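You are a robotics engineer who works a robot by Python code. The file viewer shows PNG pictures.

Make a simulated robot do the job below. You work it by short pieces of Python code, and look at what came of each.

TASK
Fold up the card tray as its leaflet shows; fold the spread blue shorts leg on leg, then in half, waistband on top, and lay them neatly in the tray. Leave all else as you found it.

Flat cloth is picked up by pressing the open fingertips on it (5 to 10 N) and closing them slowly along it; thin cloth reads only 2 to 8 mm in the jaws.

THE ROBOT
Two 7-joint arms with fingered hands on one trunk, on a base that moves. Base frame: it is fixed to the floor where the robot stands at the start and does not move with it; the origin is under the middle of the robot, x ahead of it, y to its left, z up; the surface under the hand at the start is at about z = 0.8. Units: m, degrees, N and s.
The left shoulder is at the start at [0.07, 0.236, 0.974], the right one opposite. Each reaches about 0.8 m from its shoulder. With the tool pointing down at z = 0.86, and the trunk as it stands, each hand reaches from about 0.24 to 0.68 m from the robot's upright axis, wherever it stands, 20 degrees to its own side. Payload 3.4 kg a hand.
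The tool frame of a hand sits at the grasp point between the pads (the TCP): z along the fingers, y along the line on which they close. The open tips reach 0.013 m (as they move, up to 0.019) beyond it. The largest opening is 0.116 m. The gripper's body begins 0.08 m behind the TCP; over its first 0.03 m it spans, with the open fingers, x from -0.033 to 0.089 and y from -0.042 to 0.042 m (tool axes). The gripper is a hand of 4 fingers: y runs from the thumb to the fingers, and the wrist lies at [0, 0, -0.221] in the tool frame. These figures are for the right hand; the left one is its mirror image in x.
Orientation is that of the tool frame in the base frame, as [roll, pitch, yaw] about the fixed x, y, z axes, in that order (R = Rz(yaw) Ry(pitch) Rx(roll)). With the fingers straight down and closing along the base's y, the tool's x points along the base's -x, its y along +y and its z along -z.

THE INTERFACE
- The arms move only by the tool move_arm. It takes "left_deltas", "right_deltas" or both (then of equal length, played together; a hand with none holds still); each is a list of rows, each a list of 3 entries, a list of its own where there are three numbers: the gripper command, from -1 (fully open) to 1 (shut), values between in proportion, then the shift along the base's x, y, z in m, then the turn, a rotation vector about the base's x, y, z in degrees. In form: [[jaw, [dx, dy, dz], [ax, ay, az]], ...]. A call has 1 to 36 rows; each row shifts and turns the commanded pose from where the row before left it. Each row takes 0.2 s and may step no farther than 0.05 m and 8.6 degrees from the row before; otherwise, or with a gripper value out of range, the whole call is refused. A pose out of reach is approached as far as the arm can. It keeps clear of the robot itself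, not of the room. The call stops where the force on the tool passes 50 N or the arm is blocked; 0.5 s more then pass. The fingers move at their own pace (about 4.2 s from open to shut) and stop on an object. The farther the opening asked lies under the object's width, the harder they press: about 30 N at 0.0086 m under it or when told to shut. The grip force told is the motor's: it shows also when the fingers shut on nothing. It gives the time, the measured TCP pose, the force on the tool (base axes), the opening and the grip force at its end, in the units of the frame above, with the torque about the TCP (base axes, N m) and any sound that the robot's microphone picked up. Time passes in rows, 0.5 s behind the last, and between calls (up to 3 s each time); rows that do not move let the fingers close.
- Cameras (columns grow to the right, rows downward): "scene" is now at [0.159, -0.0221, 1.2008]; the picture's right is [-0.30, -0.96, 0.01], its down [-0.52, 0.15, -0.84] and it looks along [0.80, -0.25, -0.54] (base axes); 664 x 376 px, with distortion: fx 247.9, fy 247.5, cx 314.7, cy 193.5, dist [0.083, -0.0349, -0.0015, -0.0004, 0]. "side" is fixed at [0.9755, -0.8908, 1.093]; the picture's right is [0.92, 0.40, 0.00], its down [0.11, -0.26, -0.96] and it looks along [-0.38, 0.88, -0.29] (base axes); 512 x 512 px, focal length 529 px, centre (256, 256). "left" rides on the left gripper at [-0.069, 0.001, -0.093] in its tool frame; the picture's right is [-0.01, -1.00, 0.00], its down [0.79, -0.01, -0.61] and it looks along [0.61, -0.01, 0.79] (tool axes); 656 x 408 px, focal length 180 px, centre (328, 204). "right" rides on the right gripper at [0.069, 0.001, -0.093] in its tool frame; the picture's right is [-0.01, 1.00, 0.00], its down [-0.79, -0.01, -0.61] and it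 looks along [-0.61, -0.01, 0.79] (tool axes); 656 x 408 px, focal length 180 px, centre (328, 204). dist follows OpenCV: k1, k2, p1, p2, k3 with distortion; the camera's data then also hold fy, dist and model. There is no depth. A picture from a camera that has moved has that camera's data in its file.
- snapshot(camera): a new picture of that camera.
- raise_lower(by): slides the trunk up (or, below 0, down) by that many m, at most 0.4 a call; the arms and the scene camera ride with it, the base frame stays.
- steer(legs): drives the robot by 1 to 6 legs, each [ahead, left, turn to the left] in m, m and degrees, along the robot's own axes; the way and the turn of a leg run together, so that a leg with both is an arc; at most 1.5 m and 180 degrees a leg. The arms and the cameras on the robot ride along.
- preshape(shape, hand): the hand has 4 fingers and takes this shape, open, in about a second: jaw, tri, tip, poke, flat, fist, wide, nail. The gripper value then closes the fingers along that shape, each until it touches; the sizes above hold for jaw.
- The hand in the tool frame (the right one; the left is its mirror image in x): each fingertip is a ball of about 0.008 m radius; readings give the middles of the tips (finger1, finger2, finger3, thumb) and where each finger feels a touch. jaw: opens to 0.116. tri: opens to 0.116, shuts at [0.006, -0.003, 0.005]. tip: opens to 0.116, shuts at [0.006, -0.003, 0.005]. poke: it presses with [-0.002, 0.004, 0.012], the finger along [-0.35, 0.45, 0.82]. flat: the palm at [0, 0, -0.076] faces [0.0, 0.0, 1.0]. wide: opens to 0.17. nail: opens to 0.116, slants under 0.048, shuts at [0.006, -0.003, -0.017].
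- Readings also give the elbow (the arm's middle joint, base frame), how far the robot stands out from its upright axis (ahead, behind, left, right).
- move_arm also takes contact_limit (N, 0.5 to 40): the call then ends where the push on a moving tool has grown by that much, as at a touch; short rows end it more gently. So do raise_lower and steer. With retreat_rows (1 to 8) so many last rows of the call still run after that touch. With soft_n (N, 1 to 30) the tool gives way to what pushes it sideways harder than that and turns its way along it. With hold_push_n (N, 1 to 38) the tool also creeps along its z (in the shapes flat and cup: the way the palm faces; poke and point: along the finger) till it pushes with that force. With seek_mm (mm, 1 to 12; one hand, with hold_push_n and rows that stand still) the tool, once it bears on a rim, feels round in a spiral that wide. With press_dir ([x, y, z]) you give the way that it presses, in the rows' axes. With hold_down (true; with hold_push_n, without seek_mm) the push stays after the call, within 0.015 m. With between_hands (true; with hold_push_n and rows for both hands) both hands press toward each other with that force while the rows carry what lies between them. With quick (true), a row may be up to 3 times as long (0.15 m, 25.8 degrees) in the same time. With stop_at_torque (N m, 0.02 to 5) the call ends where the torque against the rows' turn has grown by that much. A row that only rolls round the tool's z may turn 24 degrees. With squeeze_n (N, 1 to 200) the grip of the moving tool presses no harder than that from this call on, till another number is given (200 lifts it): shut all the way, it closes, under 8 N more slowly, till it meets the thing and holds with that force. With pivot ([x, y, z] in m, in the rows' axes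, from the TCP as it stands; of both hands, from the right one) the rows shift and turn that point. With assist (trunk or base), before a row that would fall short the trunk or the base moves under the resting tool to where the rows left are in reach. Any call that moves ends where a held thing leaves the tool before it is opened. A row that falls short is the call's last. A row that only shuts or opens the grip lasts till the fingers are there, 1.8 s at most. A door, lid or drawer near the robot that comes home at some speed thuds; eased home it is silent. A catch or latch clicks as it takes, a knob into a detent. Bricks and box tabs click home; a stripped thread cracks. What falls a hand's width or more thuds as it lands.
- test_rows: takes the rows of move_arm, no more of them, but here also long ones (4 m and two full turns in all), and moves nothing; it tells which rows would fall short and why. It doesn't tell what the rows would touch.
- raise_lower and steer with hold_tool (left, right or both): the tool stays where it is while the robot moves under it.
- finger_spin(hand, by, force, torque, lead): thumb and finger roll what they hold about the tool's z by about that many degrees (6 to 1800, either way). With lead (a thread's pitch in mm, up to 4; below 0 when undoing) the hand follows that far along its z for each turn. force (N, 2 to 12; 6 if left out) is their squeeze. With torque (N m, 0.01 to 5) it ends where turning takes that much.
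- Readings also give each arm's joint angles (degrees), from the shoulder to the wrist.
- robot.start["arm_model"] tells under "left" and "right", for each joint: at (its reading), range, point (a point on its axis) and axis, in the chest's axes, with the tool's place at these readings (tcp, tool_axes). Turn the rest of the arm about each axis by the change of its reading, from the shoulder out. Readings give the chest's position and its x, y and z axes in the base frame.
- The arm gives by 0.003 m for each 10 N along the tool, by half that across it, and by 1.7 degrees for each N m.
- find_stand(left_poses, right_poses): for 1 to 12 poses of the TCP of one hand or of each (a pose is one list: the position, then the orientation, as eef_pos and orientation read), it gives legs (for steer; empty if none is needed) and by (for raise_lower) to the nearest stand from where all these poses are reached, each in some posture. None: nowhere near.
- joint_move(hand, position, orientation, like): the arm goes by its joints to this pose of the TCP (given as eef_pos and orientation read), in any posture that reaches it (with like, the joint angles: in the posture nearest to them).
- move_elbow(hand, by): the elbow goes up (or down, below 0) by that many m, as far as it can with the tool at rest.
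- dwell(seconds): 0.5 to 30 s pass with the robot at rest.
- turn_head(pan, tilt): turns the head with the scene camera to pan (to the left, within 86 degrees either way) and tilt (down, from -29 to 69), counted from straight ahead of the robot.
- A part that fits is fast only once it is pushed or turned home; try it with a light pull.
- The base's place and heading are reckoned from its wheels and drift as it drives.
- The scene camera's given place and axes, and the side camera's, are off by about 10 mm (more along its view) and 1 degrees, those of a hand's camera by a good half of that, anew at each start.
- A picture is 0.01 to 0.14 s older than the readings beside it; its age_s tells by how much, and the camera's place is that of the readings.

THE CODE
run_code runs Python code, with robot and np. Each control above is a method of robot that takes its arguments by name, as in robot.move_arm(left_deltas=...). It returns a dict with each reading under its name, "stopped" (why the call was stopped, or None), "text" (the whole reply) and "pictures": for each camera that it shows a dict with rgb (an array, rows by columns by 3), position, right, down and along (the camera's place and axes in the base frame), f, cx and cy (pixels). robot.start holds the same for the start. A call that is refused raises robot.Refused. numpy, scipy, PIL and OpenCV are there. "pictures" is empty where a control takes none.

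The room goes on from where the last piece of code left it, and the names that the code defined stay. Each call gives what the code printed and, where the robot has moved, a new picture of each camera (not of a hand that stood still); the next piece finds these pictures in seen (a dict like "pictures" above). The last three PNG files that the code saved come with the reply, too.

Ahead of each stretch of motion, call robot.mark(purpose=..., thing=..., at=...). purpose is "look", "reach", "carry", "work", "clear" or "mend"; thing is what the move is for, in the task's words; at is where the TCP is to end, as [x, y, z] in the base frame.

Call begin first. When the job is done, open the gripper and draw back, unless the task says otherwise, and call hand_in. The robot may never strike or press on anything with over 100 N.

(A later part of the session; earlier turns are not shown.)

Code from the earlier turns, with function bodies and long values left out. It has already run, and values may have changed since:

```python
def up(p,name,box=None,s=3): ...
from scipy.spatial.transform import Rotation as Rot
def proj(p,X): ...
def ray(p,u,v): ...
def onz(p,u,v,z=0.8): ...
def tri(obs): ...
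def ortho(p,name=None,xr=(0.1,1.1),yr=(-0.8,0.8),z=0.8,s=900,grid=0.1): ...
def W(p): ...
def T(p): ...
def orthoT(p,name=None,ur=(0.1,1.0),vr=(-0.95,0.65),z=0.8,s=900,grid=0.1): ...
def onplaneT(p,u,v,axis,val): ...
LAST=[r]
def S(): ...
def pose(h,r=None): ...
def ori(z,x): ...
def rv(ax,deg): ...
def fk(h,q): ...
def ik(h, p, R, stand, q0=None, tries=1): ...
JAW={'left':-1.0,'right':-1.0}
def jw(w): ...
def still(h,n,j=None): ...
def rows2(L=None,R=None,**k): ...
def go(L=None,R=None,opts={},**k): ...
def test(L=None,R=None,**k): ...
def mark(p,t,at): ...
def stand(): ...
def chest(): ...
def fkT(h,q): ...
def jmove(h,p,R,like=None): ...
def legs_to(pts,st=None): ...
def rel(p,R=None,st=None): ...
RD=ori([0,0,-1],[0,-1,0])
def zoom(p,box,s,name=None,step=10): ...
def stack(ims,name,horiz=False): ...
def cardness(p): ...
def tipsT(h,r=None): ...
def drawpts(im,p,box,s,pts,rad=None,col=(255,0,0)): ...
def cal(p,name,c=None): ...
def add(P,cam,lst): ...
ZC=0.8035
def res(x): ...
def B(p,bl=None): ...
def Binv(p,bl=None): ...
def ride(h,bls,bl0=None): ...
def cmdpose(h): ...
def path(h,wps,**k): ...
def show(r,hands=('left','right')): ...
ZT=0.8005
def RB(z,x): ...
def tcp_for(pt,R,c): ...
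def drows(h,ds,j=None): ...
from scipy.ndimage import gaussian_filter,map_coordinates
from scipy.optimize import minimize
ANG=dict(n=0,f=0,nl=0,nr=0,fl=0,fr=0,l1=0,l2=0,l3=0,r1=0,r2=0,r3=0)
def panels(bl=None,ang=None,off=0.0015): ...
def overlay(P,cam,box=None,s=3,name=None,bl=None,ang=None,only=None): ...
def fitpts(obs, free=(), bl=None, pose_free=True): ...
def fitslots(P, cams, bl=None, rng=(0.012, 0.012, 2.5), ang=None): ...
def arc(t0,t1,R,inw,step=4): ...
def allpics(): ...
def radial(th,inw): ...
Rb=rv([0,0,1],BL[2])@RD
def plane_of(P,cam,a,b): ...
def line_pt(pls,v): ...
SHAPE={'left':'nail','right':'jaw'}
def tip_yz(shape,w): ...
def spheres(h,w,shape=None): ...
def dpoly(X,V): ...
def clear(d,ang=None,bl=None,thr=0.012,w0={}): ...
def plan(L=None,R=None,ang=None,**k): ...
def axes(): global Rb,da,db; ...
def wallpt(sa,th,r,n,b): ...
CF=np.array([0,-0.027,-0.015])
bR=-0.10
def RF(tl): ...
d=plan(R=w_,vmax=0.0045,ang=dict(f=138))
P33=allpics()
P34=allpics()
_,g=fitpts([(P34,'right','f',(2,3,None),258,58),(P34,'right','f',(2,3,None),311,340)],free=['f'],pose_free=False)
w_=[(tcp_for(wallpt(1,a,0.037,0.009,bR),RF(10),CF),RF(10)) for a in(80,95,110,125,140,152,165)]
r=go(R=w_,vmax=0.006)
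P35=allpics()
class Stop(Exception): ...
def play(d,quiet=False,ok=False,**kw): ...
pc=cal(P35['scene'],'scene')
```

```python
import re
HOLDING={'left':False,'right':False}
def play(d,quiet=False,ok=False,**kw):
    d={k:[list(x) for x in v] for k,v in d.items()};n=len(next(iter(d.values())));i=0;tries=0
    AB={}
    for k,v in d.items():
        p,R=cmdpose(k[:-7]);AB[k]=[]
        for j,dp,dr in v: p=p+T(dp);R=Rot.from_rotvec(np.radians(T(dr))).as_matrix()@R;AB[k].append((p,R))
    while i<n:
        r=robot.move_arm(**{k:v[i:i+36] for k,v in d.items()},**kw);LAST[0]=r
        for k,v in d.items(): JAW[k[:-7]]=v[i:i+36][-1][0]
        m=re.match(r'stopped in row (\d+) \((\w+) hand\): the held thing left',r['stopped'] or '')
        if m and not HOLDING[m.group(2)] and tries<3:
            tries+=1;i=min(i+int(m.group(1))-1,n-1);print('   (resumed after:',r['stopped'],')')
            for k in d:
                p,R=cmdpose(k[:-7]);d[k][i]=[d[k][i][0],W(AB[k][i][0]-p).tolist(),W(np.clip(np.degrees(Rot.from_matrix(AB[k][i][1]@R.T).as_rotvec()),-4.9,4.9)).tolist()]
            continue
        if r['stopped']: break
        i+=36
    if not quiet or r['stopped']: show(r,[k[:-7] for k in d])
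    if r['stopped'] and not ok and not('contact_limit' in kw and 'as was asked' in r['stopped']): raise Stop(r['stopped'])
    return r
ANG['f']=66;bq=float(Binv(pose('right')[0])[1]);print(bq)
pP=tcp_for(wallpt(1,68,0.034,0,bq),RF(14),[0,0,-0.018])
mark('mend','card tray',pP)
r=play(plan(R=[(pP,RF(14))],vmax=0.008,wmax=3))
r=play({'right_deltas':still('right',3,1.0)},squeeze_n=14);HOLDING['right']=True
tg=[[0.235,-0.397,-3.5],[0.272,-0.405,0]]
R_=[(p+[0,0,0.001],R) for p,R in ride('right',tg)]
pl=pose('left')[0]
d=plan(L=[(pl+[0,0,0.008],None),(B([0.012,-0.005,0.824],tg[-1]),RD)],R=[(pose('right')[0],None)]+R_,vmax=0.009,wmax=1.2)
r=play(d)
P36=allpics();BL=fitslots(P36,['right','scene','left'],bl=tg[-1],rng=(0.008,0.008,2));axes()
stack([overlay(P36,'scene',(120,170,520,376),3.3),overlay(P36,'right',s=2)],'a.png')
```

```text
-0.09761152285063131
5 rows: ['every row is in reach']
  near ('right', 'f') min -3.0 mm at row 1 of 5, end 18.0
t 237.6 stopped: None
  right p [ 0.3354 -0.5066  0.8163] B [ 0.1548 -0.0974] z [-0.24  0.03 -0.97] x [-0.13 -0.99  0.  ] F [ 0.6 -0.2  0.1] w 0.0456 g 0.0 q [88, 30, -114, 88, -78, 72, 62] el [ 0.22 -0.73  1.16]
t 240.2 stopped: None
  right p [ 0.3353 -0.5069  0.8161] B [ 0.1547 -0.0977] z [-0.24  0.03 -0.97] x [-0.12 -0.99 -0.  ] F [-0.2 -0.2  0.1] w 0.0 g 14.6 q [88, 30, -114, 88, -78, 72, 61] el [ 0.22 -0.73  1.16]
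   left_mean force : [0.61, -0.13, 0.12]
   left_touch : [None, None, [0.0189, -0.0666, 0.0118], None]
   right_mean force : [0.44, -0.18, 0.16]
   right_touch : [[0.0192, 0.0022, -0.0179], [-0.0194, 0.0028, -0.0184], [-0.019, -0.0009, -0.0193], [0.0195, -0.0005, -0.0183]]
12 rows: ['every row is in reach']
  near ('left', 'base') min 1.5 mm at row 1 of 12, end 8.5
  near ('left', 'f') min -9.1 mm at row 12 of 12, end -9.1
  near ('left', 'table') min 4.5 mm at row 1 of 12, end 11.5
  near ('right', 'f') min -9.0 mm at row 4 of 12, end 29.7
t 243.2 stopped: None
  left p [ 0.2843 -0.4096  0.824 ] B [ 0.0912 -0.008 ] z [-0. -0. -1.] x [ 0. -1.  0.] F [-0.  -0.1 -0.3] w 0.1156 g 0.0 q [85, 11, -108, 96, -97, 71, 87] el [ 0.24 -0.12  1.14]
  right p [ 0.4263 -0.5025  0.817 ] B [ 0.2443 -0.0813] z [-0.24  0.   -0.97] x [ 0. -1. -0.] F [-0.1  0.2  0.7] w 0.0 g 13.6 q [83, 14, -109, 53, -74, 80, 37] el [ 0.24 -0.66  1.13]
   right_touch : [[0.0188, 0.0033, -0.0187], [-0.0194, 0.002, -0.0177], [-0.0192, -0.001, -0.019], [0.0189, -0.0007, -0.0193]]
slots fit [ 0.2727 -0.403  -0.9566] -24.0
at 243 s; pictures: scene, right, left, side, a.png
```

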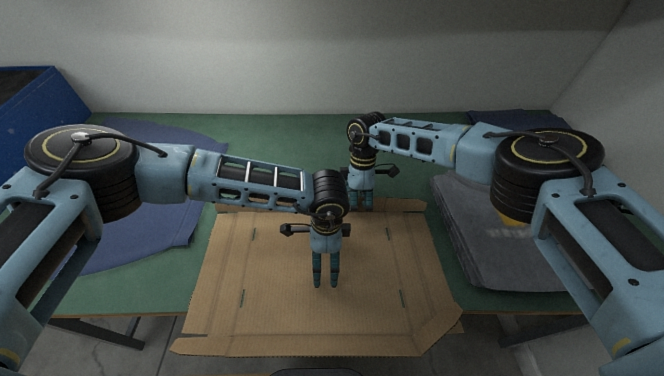

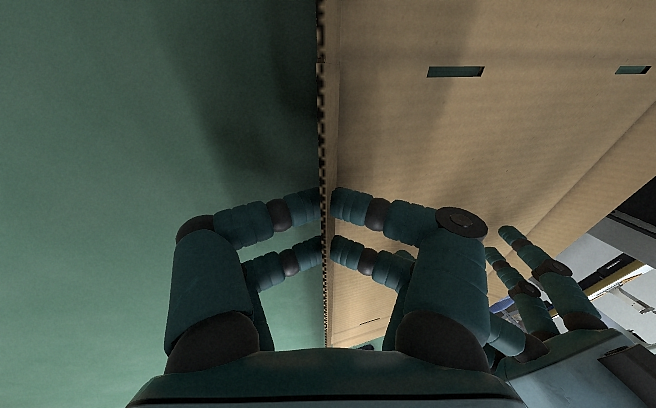

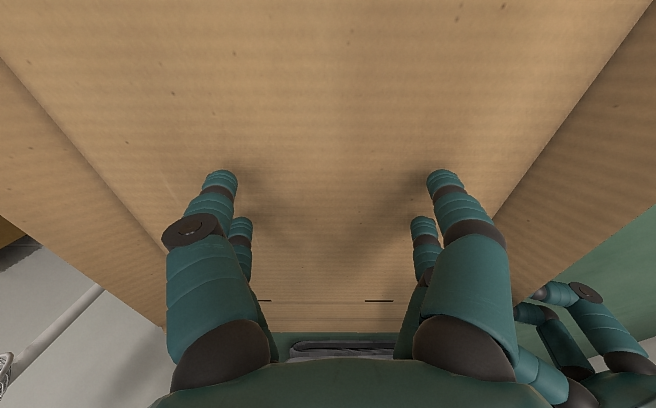

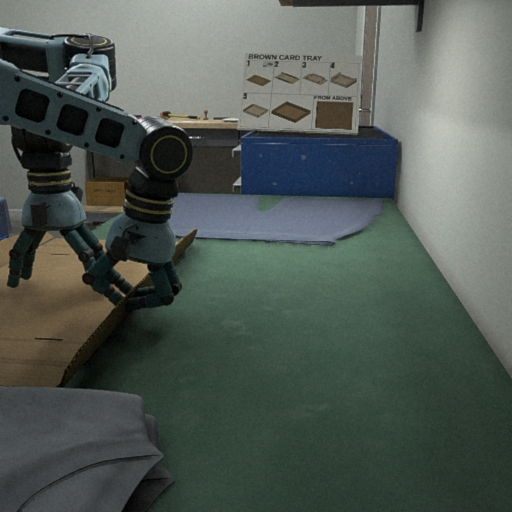

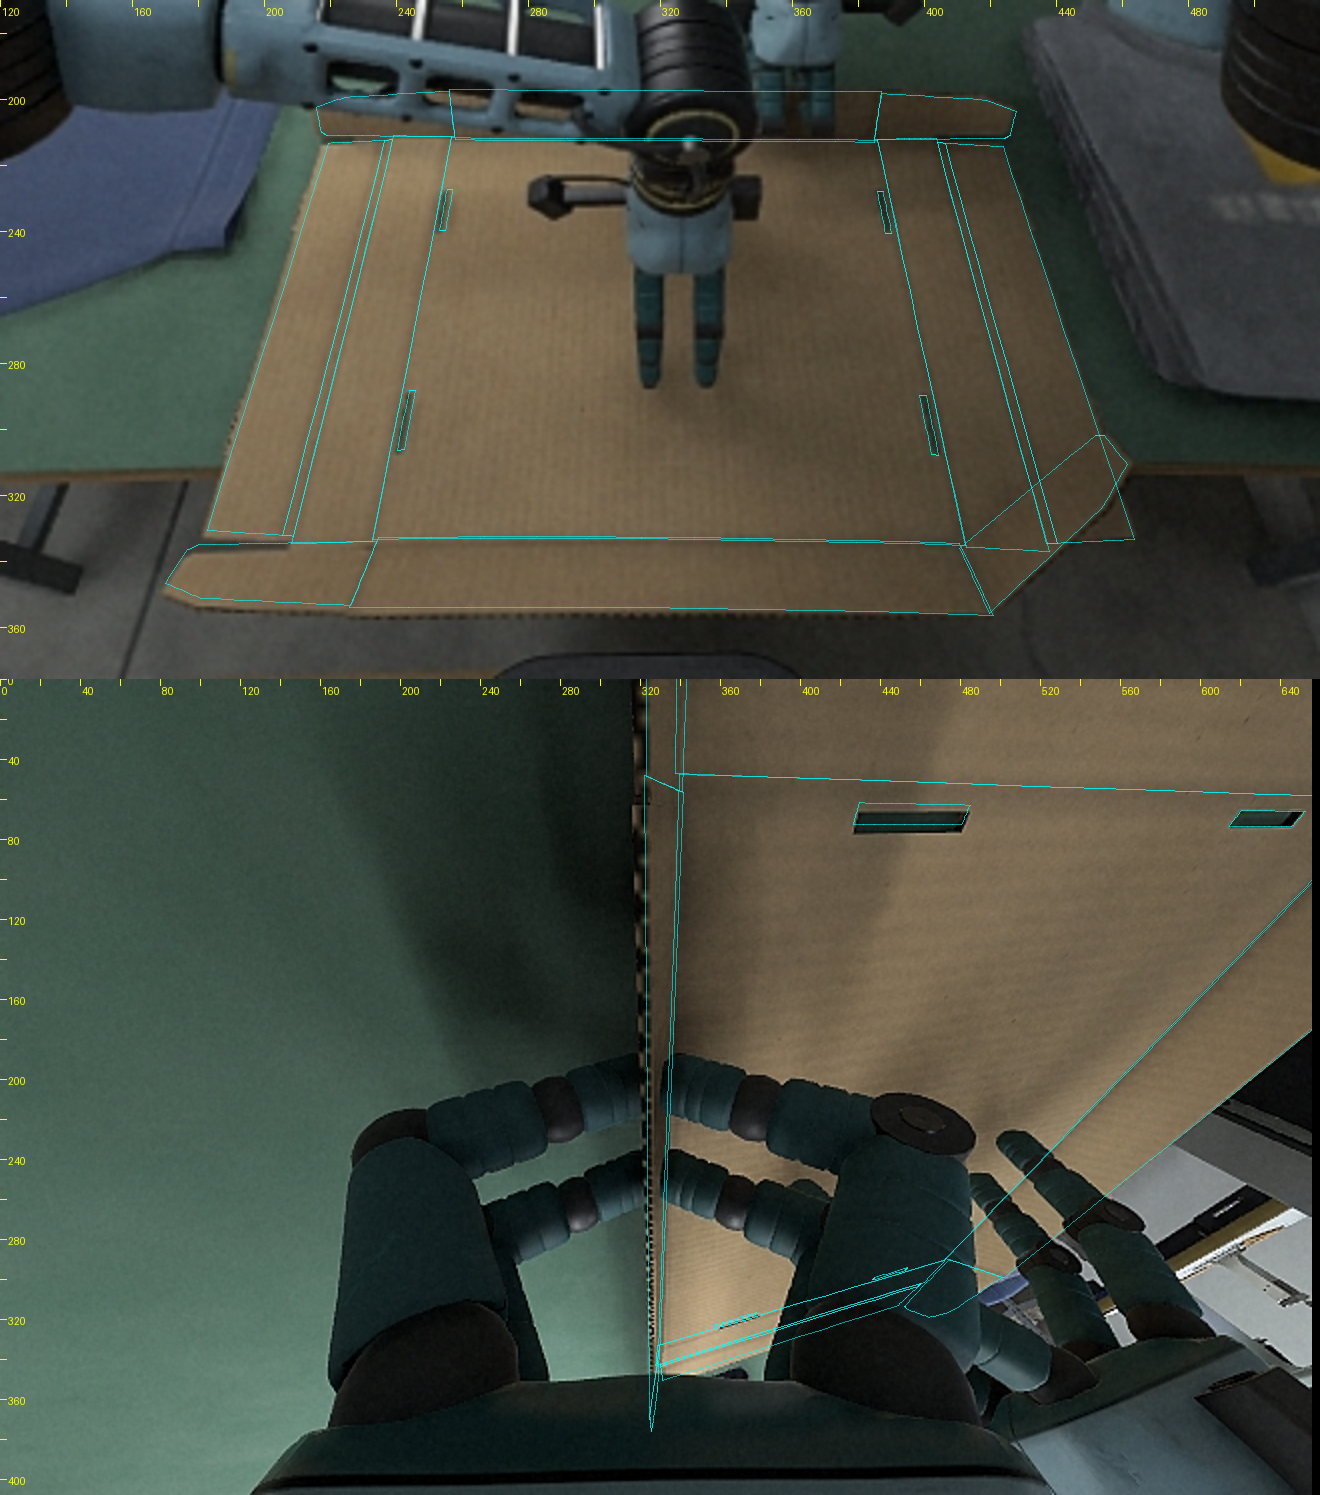

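```python
def fitslots(P,cams,bl=None,rng=(0.012,0.012,2.5),dz=0):
    bl=np.array(BL if bl is None else bl,float);ims={}
    for c in cams:
        g=np.log(P[c]['rgb'][...,0].astype(np.float32)+8);ims[c]=(cal(P[c],c),gaussian_filter(g,1.3),gaussian_filter(g,0.5))
    inn=np.array([(a,b) for a in np.linspace(.0615,.095,8) for b in(-.0016,0,.0016)])
    ring=np.array([(a,b) for a in np.linspace(.0615,.095,6) for b in(-.0042,.0042)]+[(a,b) for a in(.0575,.055,.099,.1015) for b in(-.001,.001)])
    mk=lambda q:np.array([[[sa*a,sb*(.1712+b),ZC+dz] for a,b in q] for sa in(-1,1) for sb in(-1,1)]).reshape(-1,3)
    I,O=mk(inn),mk(ring);ALL=np.r_[I,O]
    def sc(b,lv):
        t=0;X=W(B(ALL,b))
        for c,v in ims.items():
            uv=np.nan_to_num(proj(v[0],X),nan=-9)-0.5;val=map_coordinates(v[lv],[uv[:,1],uv[:,0]],order=1,mode='nearest')
            ok=((uv>0)&(uv<np.array(v[lv].shape[::-1])-1)).all(1)[:len(I)].reshape(4,-1).all(1)
            o=val[len(I):].reshape(4,-1);d=o.mean(1)-val[:len(I)].reshape(4,-1).mean(1)
            t+=(np.clip(d,-.05,2)*ok*(np.median(o,1)>np.log(55))).sum()
        return -t
    G=[bl+np.array([i,j,k])*rng for i in np.linspace(-1,1,5) for j in np.linspace(-1,1,11) for k in np.linspace(-1,1,7)]
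    v=[sc(g,1) for g in G];best=None
    for i in np.argsort(v)[:6]:
        x=np.zeros(3)
        for lv in(1,2): s=minimize(lambda x:sc(G[i]+x*[.002,.002,.4],lv),x,method='Nelder-Mead',options=dict(initial_simplex=x+np.r_[np.zeros((1,3)),np.eye(3)]/lv,xatol=.03,fatol=.001));x=s.x
        if best is None or s.fun<best[0]:best=(s.fun,G[i]+x*[.002,.002,.4])
    print('slots fit',np.round(best[1],4),round(best[0],2));return best[1]
BL=fitslots(P36,['right','scene','left'],rng=(0.004,0.004,1.2));axes()
bR=float(Binv(pose('right')[0])[1]);print(bR)
mark('work','card tray',tcp_for(wallpt(1,180,0.037,0.009,bR),RF(10),CF))
HOLDING['right']=False
r=go(L=[(B([0.011,-0.005,0.8055]),Rb)],R=[(None,None,jw(0.046))],n=9)
assert S()['left_wrist_force'][2]>18
w_=[(tcp_for(wallpt(1,a,0.037,0.009,bR),RF(10),CF),RF(10)) for a in(70,82,95,110,125,140,152,165)]
r=go(R=w_,vmax=0.006);show(r)
P37=allpics()
overlay(P37,'right',(200,0,500,360),2.4,'a.png',ang=dict(f=152))
```

```text
slots fit [ 0.2718 -0.402  -0.472 ] -3.77
-0.09925552968412128
t 245.4 stopped: None
  left p [ 0.2831 -0.4086  0.8133] B [ 0.0114 -0.0066] z [-0.   -0.01 -1.  ] x [-0.01 -1.    0.01] F [ 2.  -0.9 22.3] w 0.1156 g 0.0 q [84, 11, -109, 95, -98, 70, 86] el [ 0.23 -0.13  1.14]
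  right p [ 0.4258 -0.5027  0.8177] B [ 0.1549 -0.0994] z [-0.23  0.   -0.97] x [ 0. -1. -0.] F [-0.1 -0.4  0.4] w 0.0456 g 0.0 q [83, 14, -109, 53, -74, 80, 37] el [ 0.24 -0.66  1.13]
   left_touch : [[-0.0191, 0.0662, 0.0094], [0.0191, 0.066, 0.0101], [0.0184, -0.0669, 0.0099], [-0.0192, -0.0665, 0.0099]]
t 248.9 stopped: None
  right p [ 0.3649 -0.5015  0.8204] B [ 0.094  -0.0988] z [-0.15  0.   -0.99] x [-0.01 -1.    0.  ] F [25.7 -1.7 20.8] w 0.0452 g 0.1 q [89, 27, -114, 85, -81, 70, 56] el [ 0.22 -0.72  1.16]
   left_touch : [[-0.0185, 0.0662, 0.0101], [0.0194, 0.0668, 0.0096], [0.0194, -0.0657, 0.0101], [-0.0189, -0.0658, 0.0099]]
   right_touch : [None, None, [-0.0179, -0.0292, -0.0054], [0.0185, -0.0281, -0.0049]]
t 248.9 stopped: None
  left p [ 0.2838 -0.4087  0.8132] B [ 0.0121 -0.0067] z [ 0.   -0.01 -1.  ] x [-0.01 -1.    0.01] F [-0.3  0.3 23.4] w 0.1153 g 0.1 q [84, 11, -109, 95, -99, 70, 86] el [ 0.24 -0.13  1.14]
  right p [ 0.3649 -0.5015  0.8204] B [ 0.094  -0.0988] z [-0.15  0.   -0.99] x [-0.01 -1.    0.  ] F [25.7 -1.7 20.8] w 0.0452 g 0.1 q [89, 27, -114, 85, -81, 70, 56] el [ 0.22 -0.72  1.16]
   left_touch : [[-0.0185, 0.0662, 0.0101], [0.0194, 0.0668, 0.0096], [0.0194, -0.0657, 0.0101], [-0.0189, -0.0658, 0.0099]]
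   right_touch : [None, None, [-0.0179, -0.0292, -0.0054], [0.0185, -0.0281, -0.0049]]
at 249 s; pictures: scene, right, left, side, a.png
```

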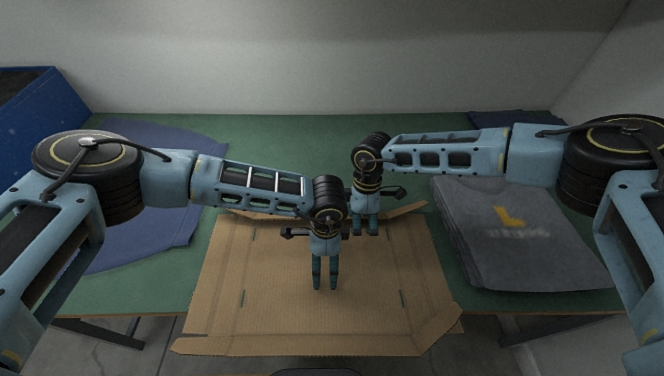

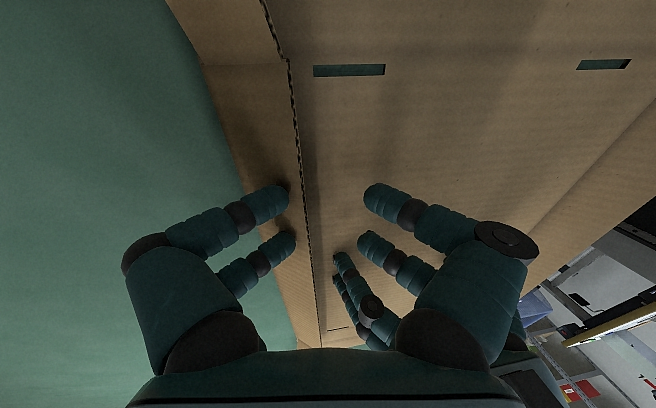

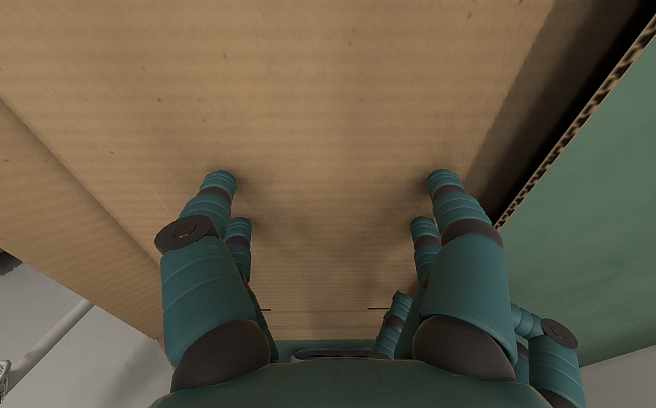

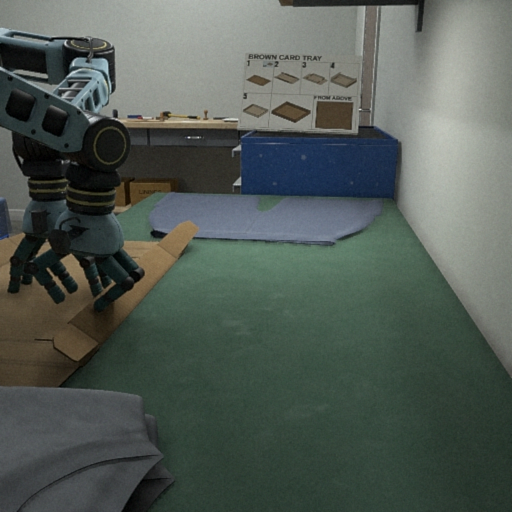

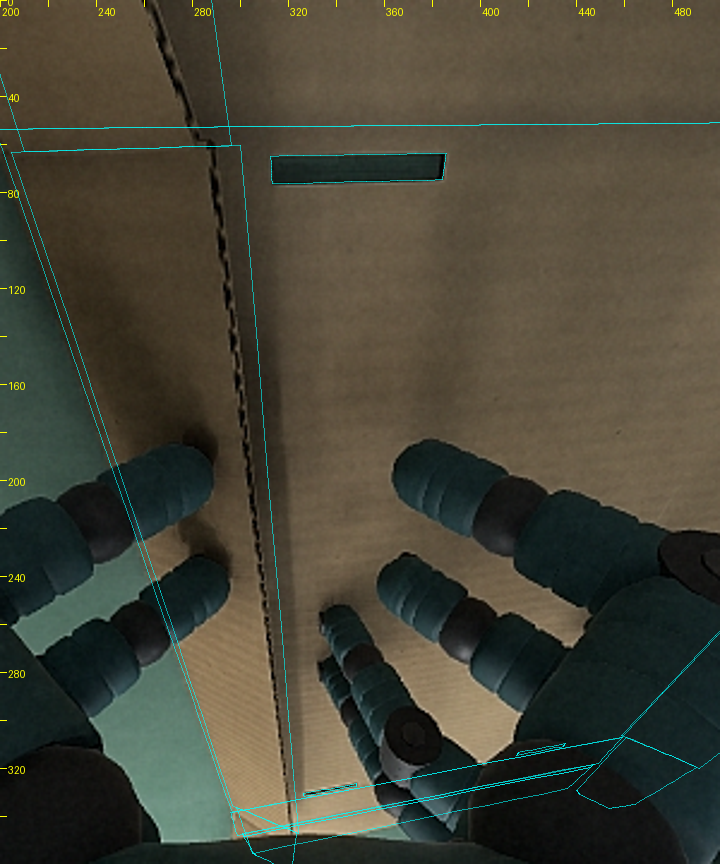

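```python
import inspect
print(BL, ANG, JAW, SHAPE, HOLDING, bR)
print(pose('left'),pose('right'))
print(cmdpose('left'),cmdpose('right'))
```

```text
[ 0.2718 -0.402  -0.472 ] {'n': 37, 'f': 66, 'nl': 0, 'nr': np.float64(49.070011459869626), 'fl': 0, 'fr': 0, 'l1': 0, 'l2': 0, 'l3': 0, 'r1': 0, 'r2': 0, 'r3': 0} {'left': -1.0, 'right': 0.206896551724138} {'left': 'jaw', 'right': 'nail'} {'left': False, 'right': False} -0.09925552968412128
(array([ 0.2838, -0.4087,  0.8132]), array([[-0.007 , -1.    ,  0.0017],
       [-1.    ,  0.007 , -0.0052],
       [ 0.0052, -0.0017, -1.    ]])) (array([ 0.3649, -0.5015,  0.8204]), array([[-0.014 , -0.9892, -0.1461],
       [-0.9999,  0.0141,  0.0003],
       [ 0.0017,  0.1461, -0.9893]]))
(array([ 0.284 , -0.4088,  0.8056]), array([[-0.007 , -1.    ,  0.0017],
       [-1.    ,  0.007 , -0.0052],
       [ 0.0052, -0.0017, -1.    ]])) (array([ 0.3566, -0.5009,  0.8136]), array([[-0.014 , -0.9892, -0.1461],
       [-0.9999,  0.0141,  0.0003],
       [ 0.0017,  0.1461, -0.9893]]))
at 249 s; pictures: none, as the robot has not moved
```

```python
P38=allpics()
from PIL import Image
ims=[Image.fromarray(P38[c]['rgb']) for c in ['scene','left','right']]
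Image.fromarray(P38['scene']['rgb']).resize((1328,752),Image.LANCZOS).save('a.png')
stack([Image.fromarray(P38[c]['rgb']).resize((984,612),Image.LANCZOS) for c in ['left','right']],'b.png')
Image.fromarray(P38['side']['rgb']).resize((1024,1024),Image.LANCZOS).save('c.png')
```

```text
at 249 s; pictures: a.png, b.png, c.png
```

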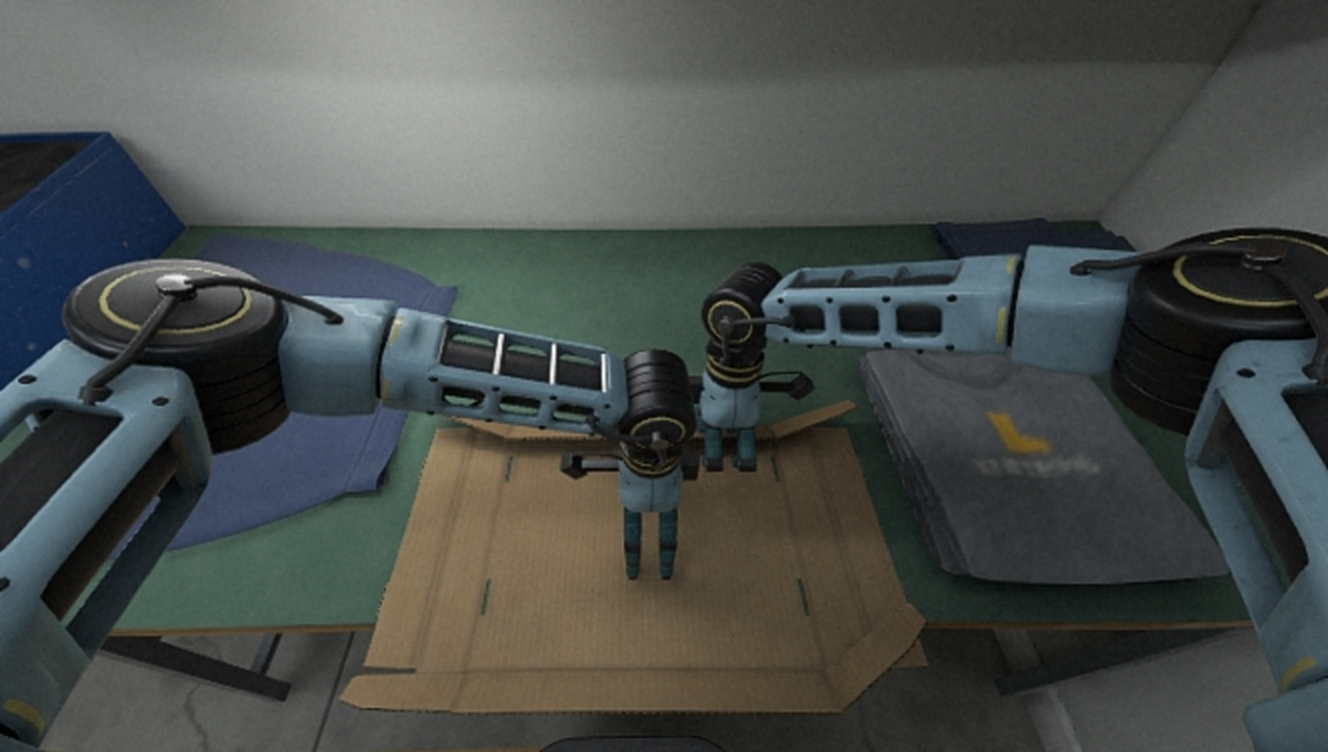

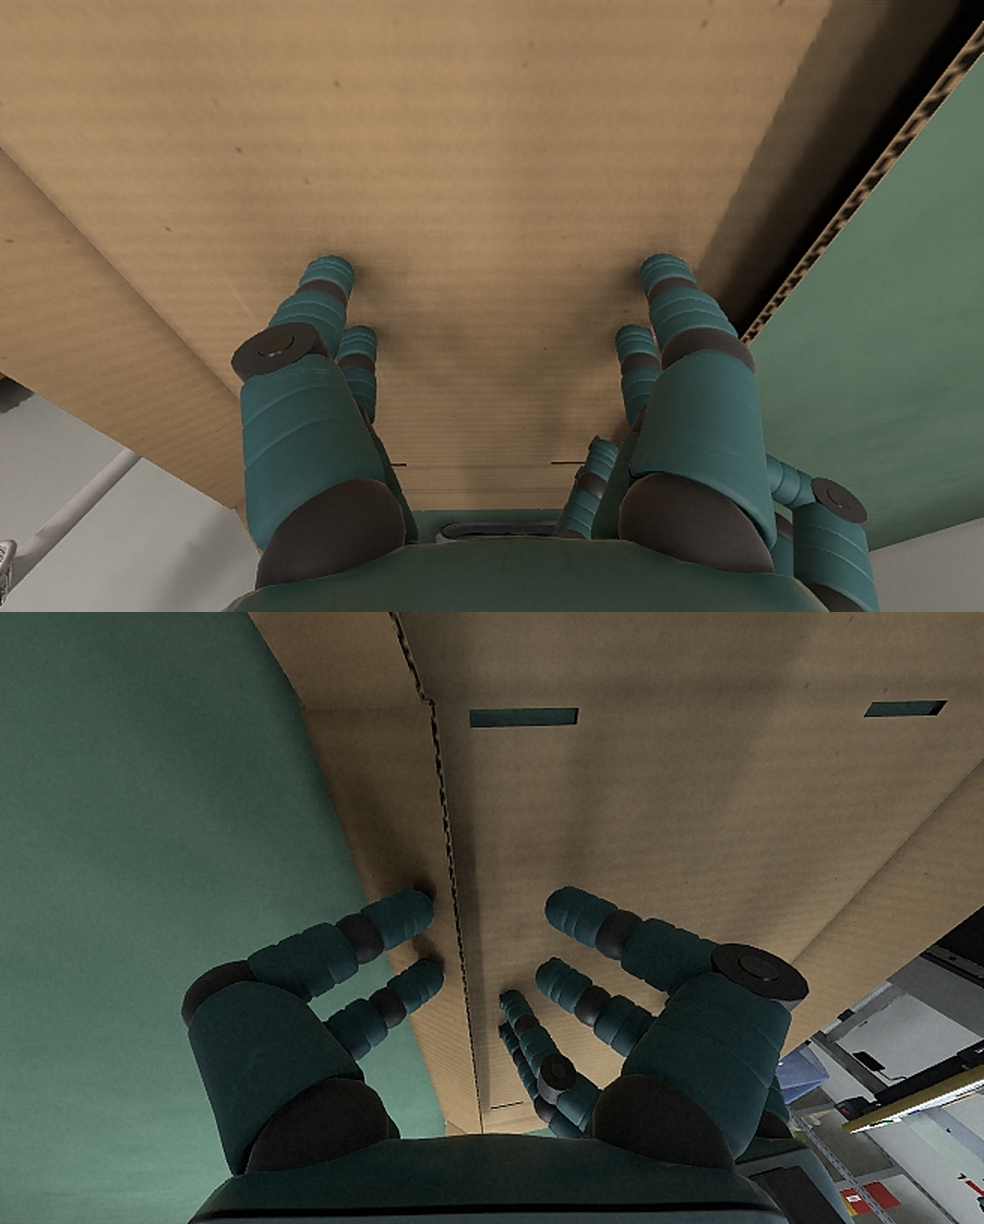

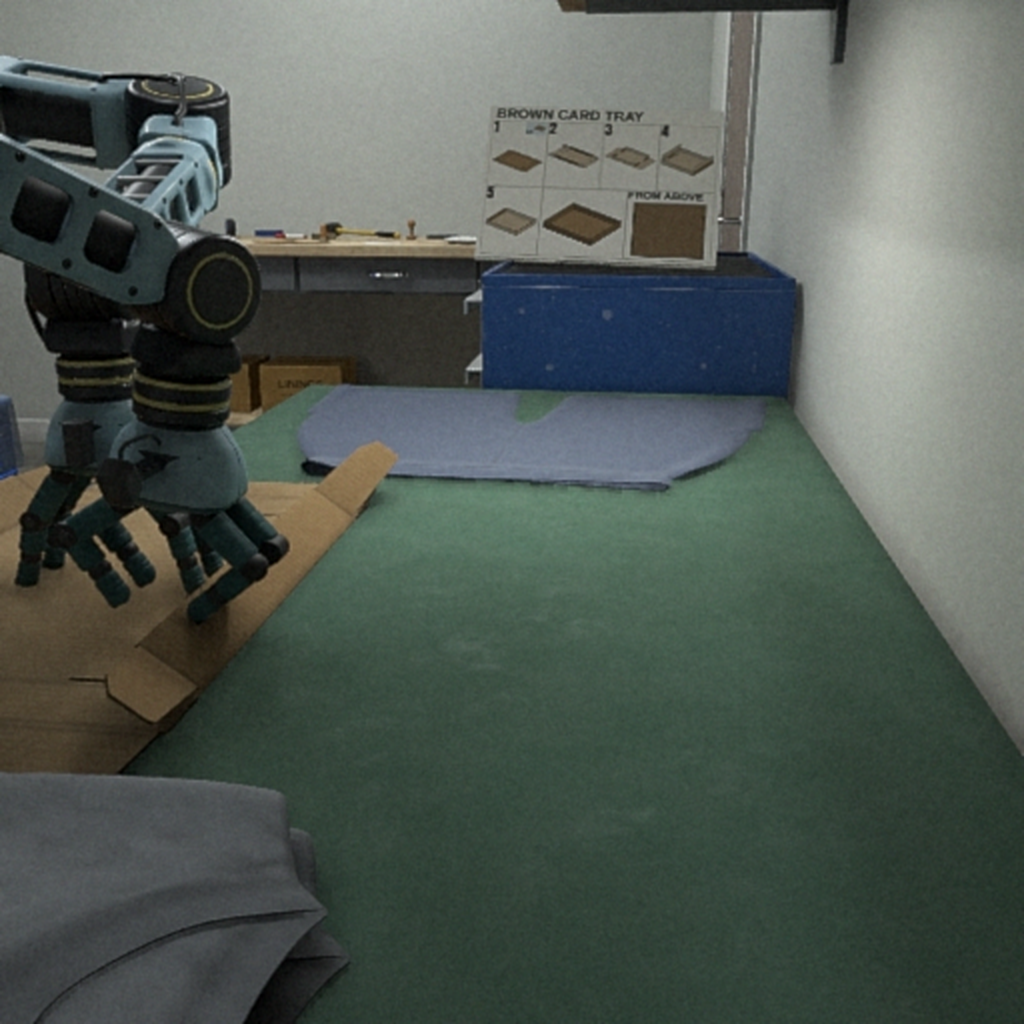

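```python
R10=RF(10)
wp=[(tcp_for(wallpt(1,a,0.037,0.009,bR),R10,CF),R10,JAW['right']) for a in (150,135,120,105,90,75,62)]
print([np.round(w[0],4) for w in wp])
d=plan(R=wp,vmax=0.012,ang={'f':72})
mark('work','card tray: far long wall',wp[-1][0])
r=play(d)
P39=allpics()
Image.fromarray(P39['scene']['rgb']).resize((1328,752),Image.LANCZOS).save('a.png')
stack([Image.fromarray(P39[c]['rgb']).resize((984,612),Image.LANCZOS) for c in ['left','right']],'b.png')
Image.fromarray(P39['side']['rgb']).resize((1024,1024),Image.LANCZOS).save('c.png')
```

```text
[array([ 0.3602, -0.502 ,  0.8182]), array([ 0.368 , -0.502 ,  0.8244]), array([ 0.3771, -0.5021,  0.8285]), array([ 0.3869, -0.5022,  0.83  ]), array([ 0.3968, -0.5023,  0.8289]), array([ 0.406 , -0.5023,  0.8253]), array([ 0.4131, -0.5024,  0.8204])]
7 rows: ['every row is in reach']
  near ('right', 'f') min -7.5 mm at row 5 of 7, end 7.4
t 251.5 stopped: None
  right p [ 0.4114 -0.5032  0.8169] B [ 0.1404 -0.1   ] z [-0.21 -0.   -0.98] x [-0. -1.  0.] F [ 0.7  0.5 -0.6] w 0.0462 g 0.1 q [85, 18, -111, 62, -75, 76, 42] el [ 0.23 -0.68  1.14]
   left_touch : [[-0.0188, 0.0657, 0.0099], [0.0191, 0.0656, 0.0101], [0.0186, -0.0663, 0.0104], [-0.0193, -0.066, 0.0095]]
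at 251 s; pictures: scene, right, side, a.png, b.png, c.png
```

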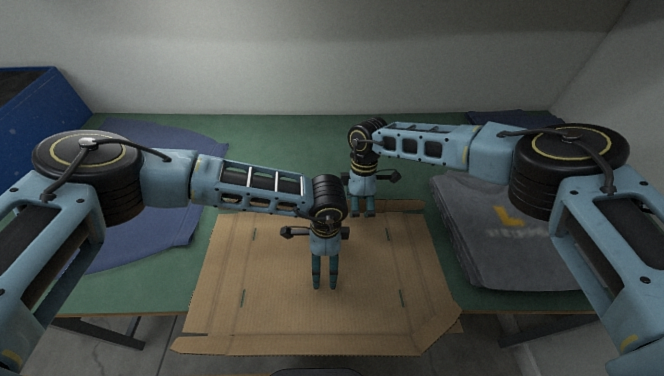

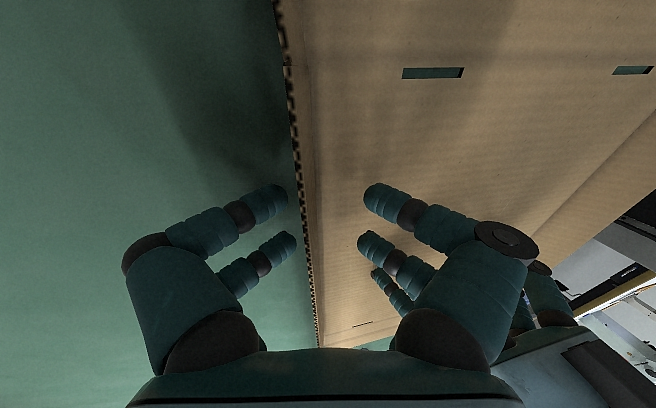

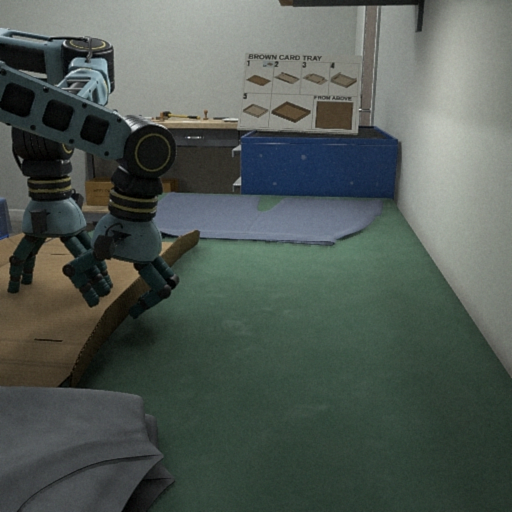

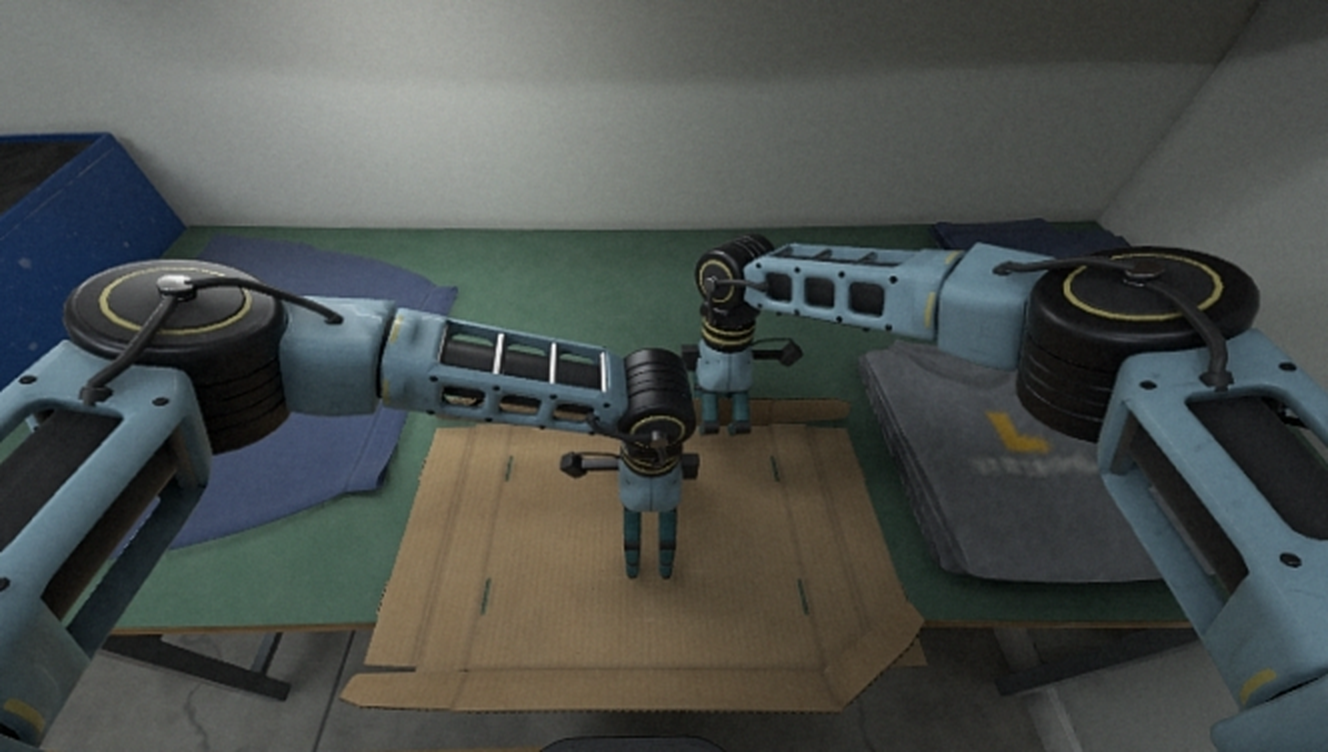

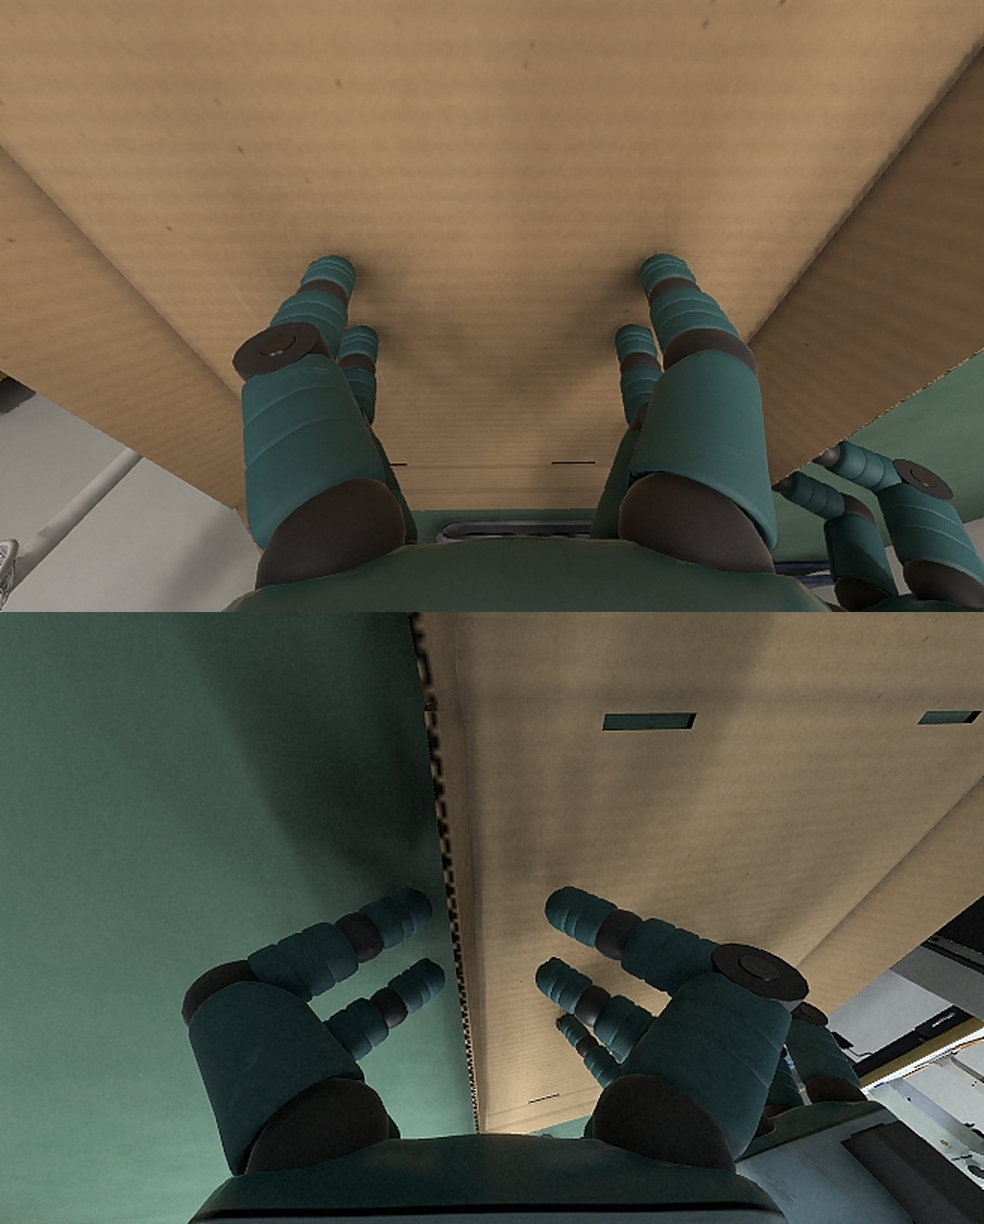

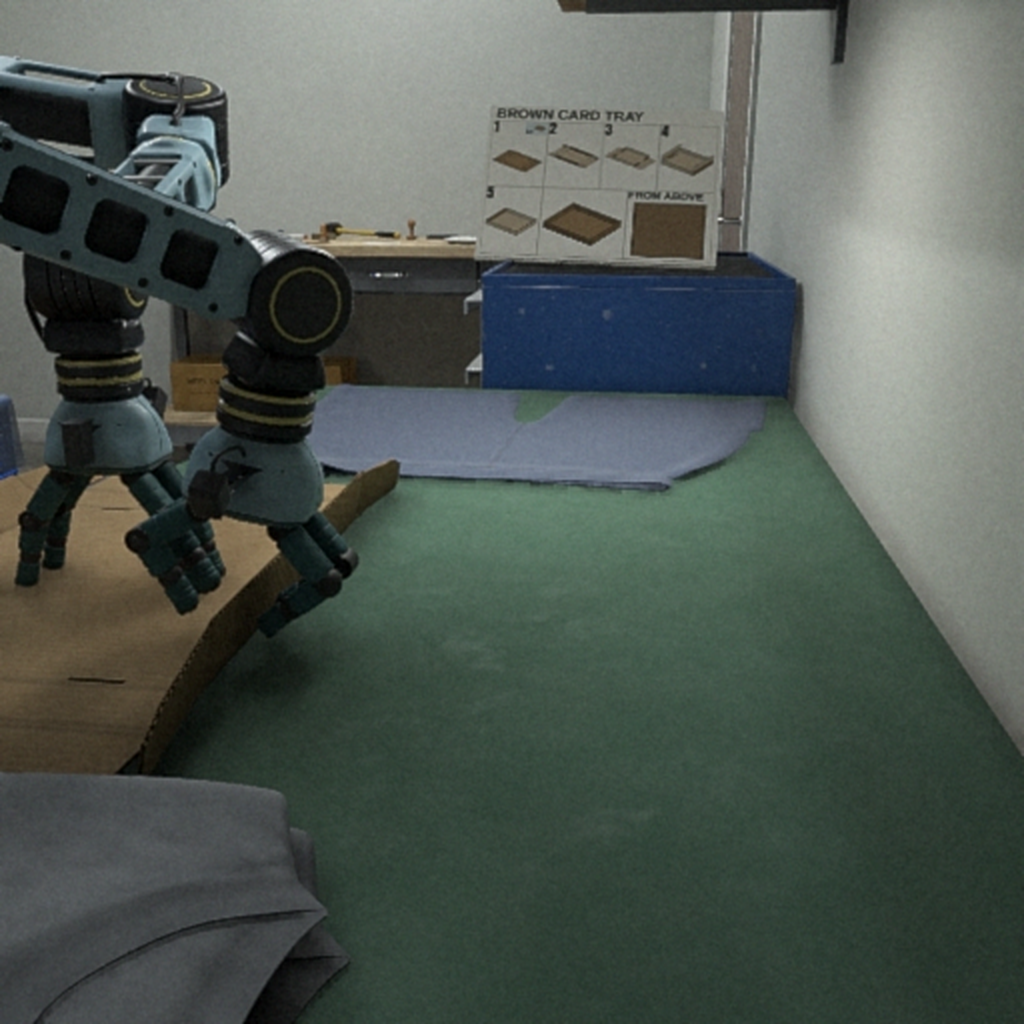

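```python
bl=fitslots(P39,['left','right','scene'])
print(bl)
a=overlay(P39,'right',(200,0,660,408),3,ang={'f':72,'fr':-3})
a.save('a.png')
b=overlay(P39,'left',(400,0,656,408),3,ang={'f':72,'fr':-3});b.save('b.png')
c=overlay(P39,'scene',(150,170,500,376),4,ang={'f':72,'fr':-3});c.save('c.png')
```

```text
slots fit [ 0.2715 -0.4018 -0.4977] -4.64
[ 0.2715 -0.4018 -0.4977]
at 251 s; pictures: a.png, b.png, c.png
```

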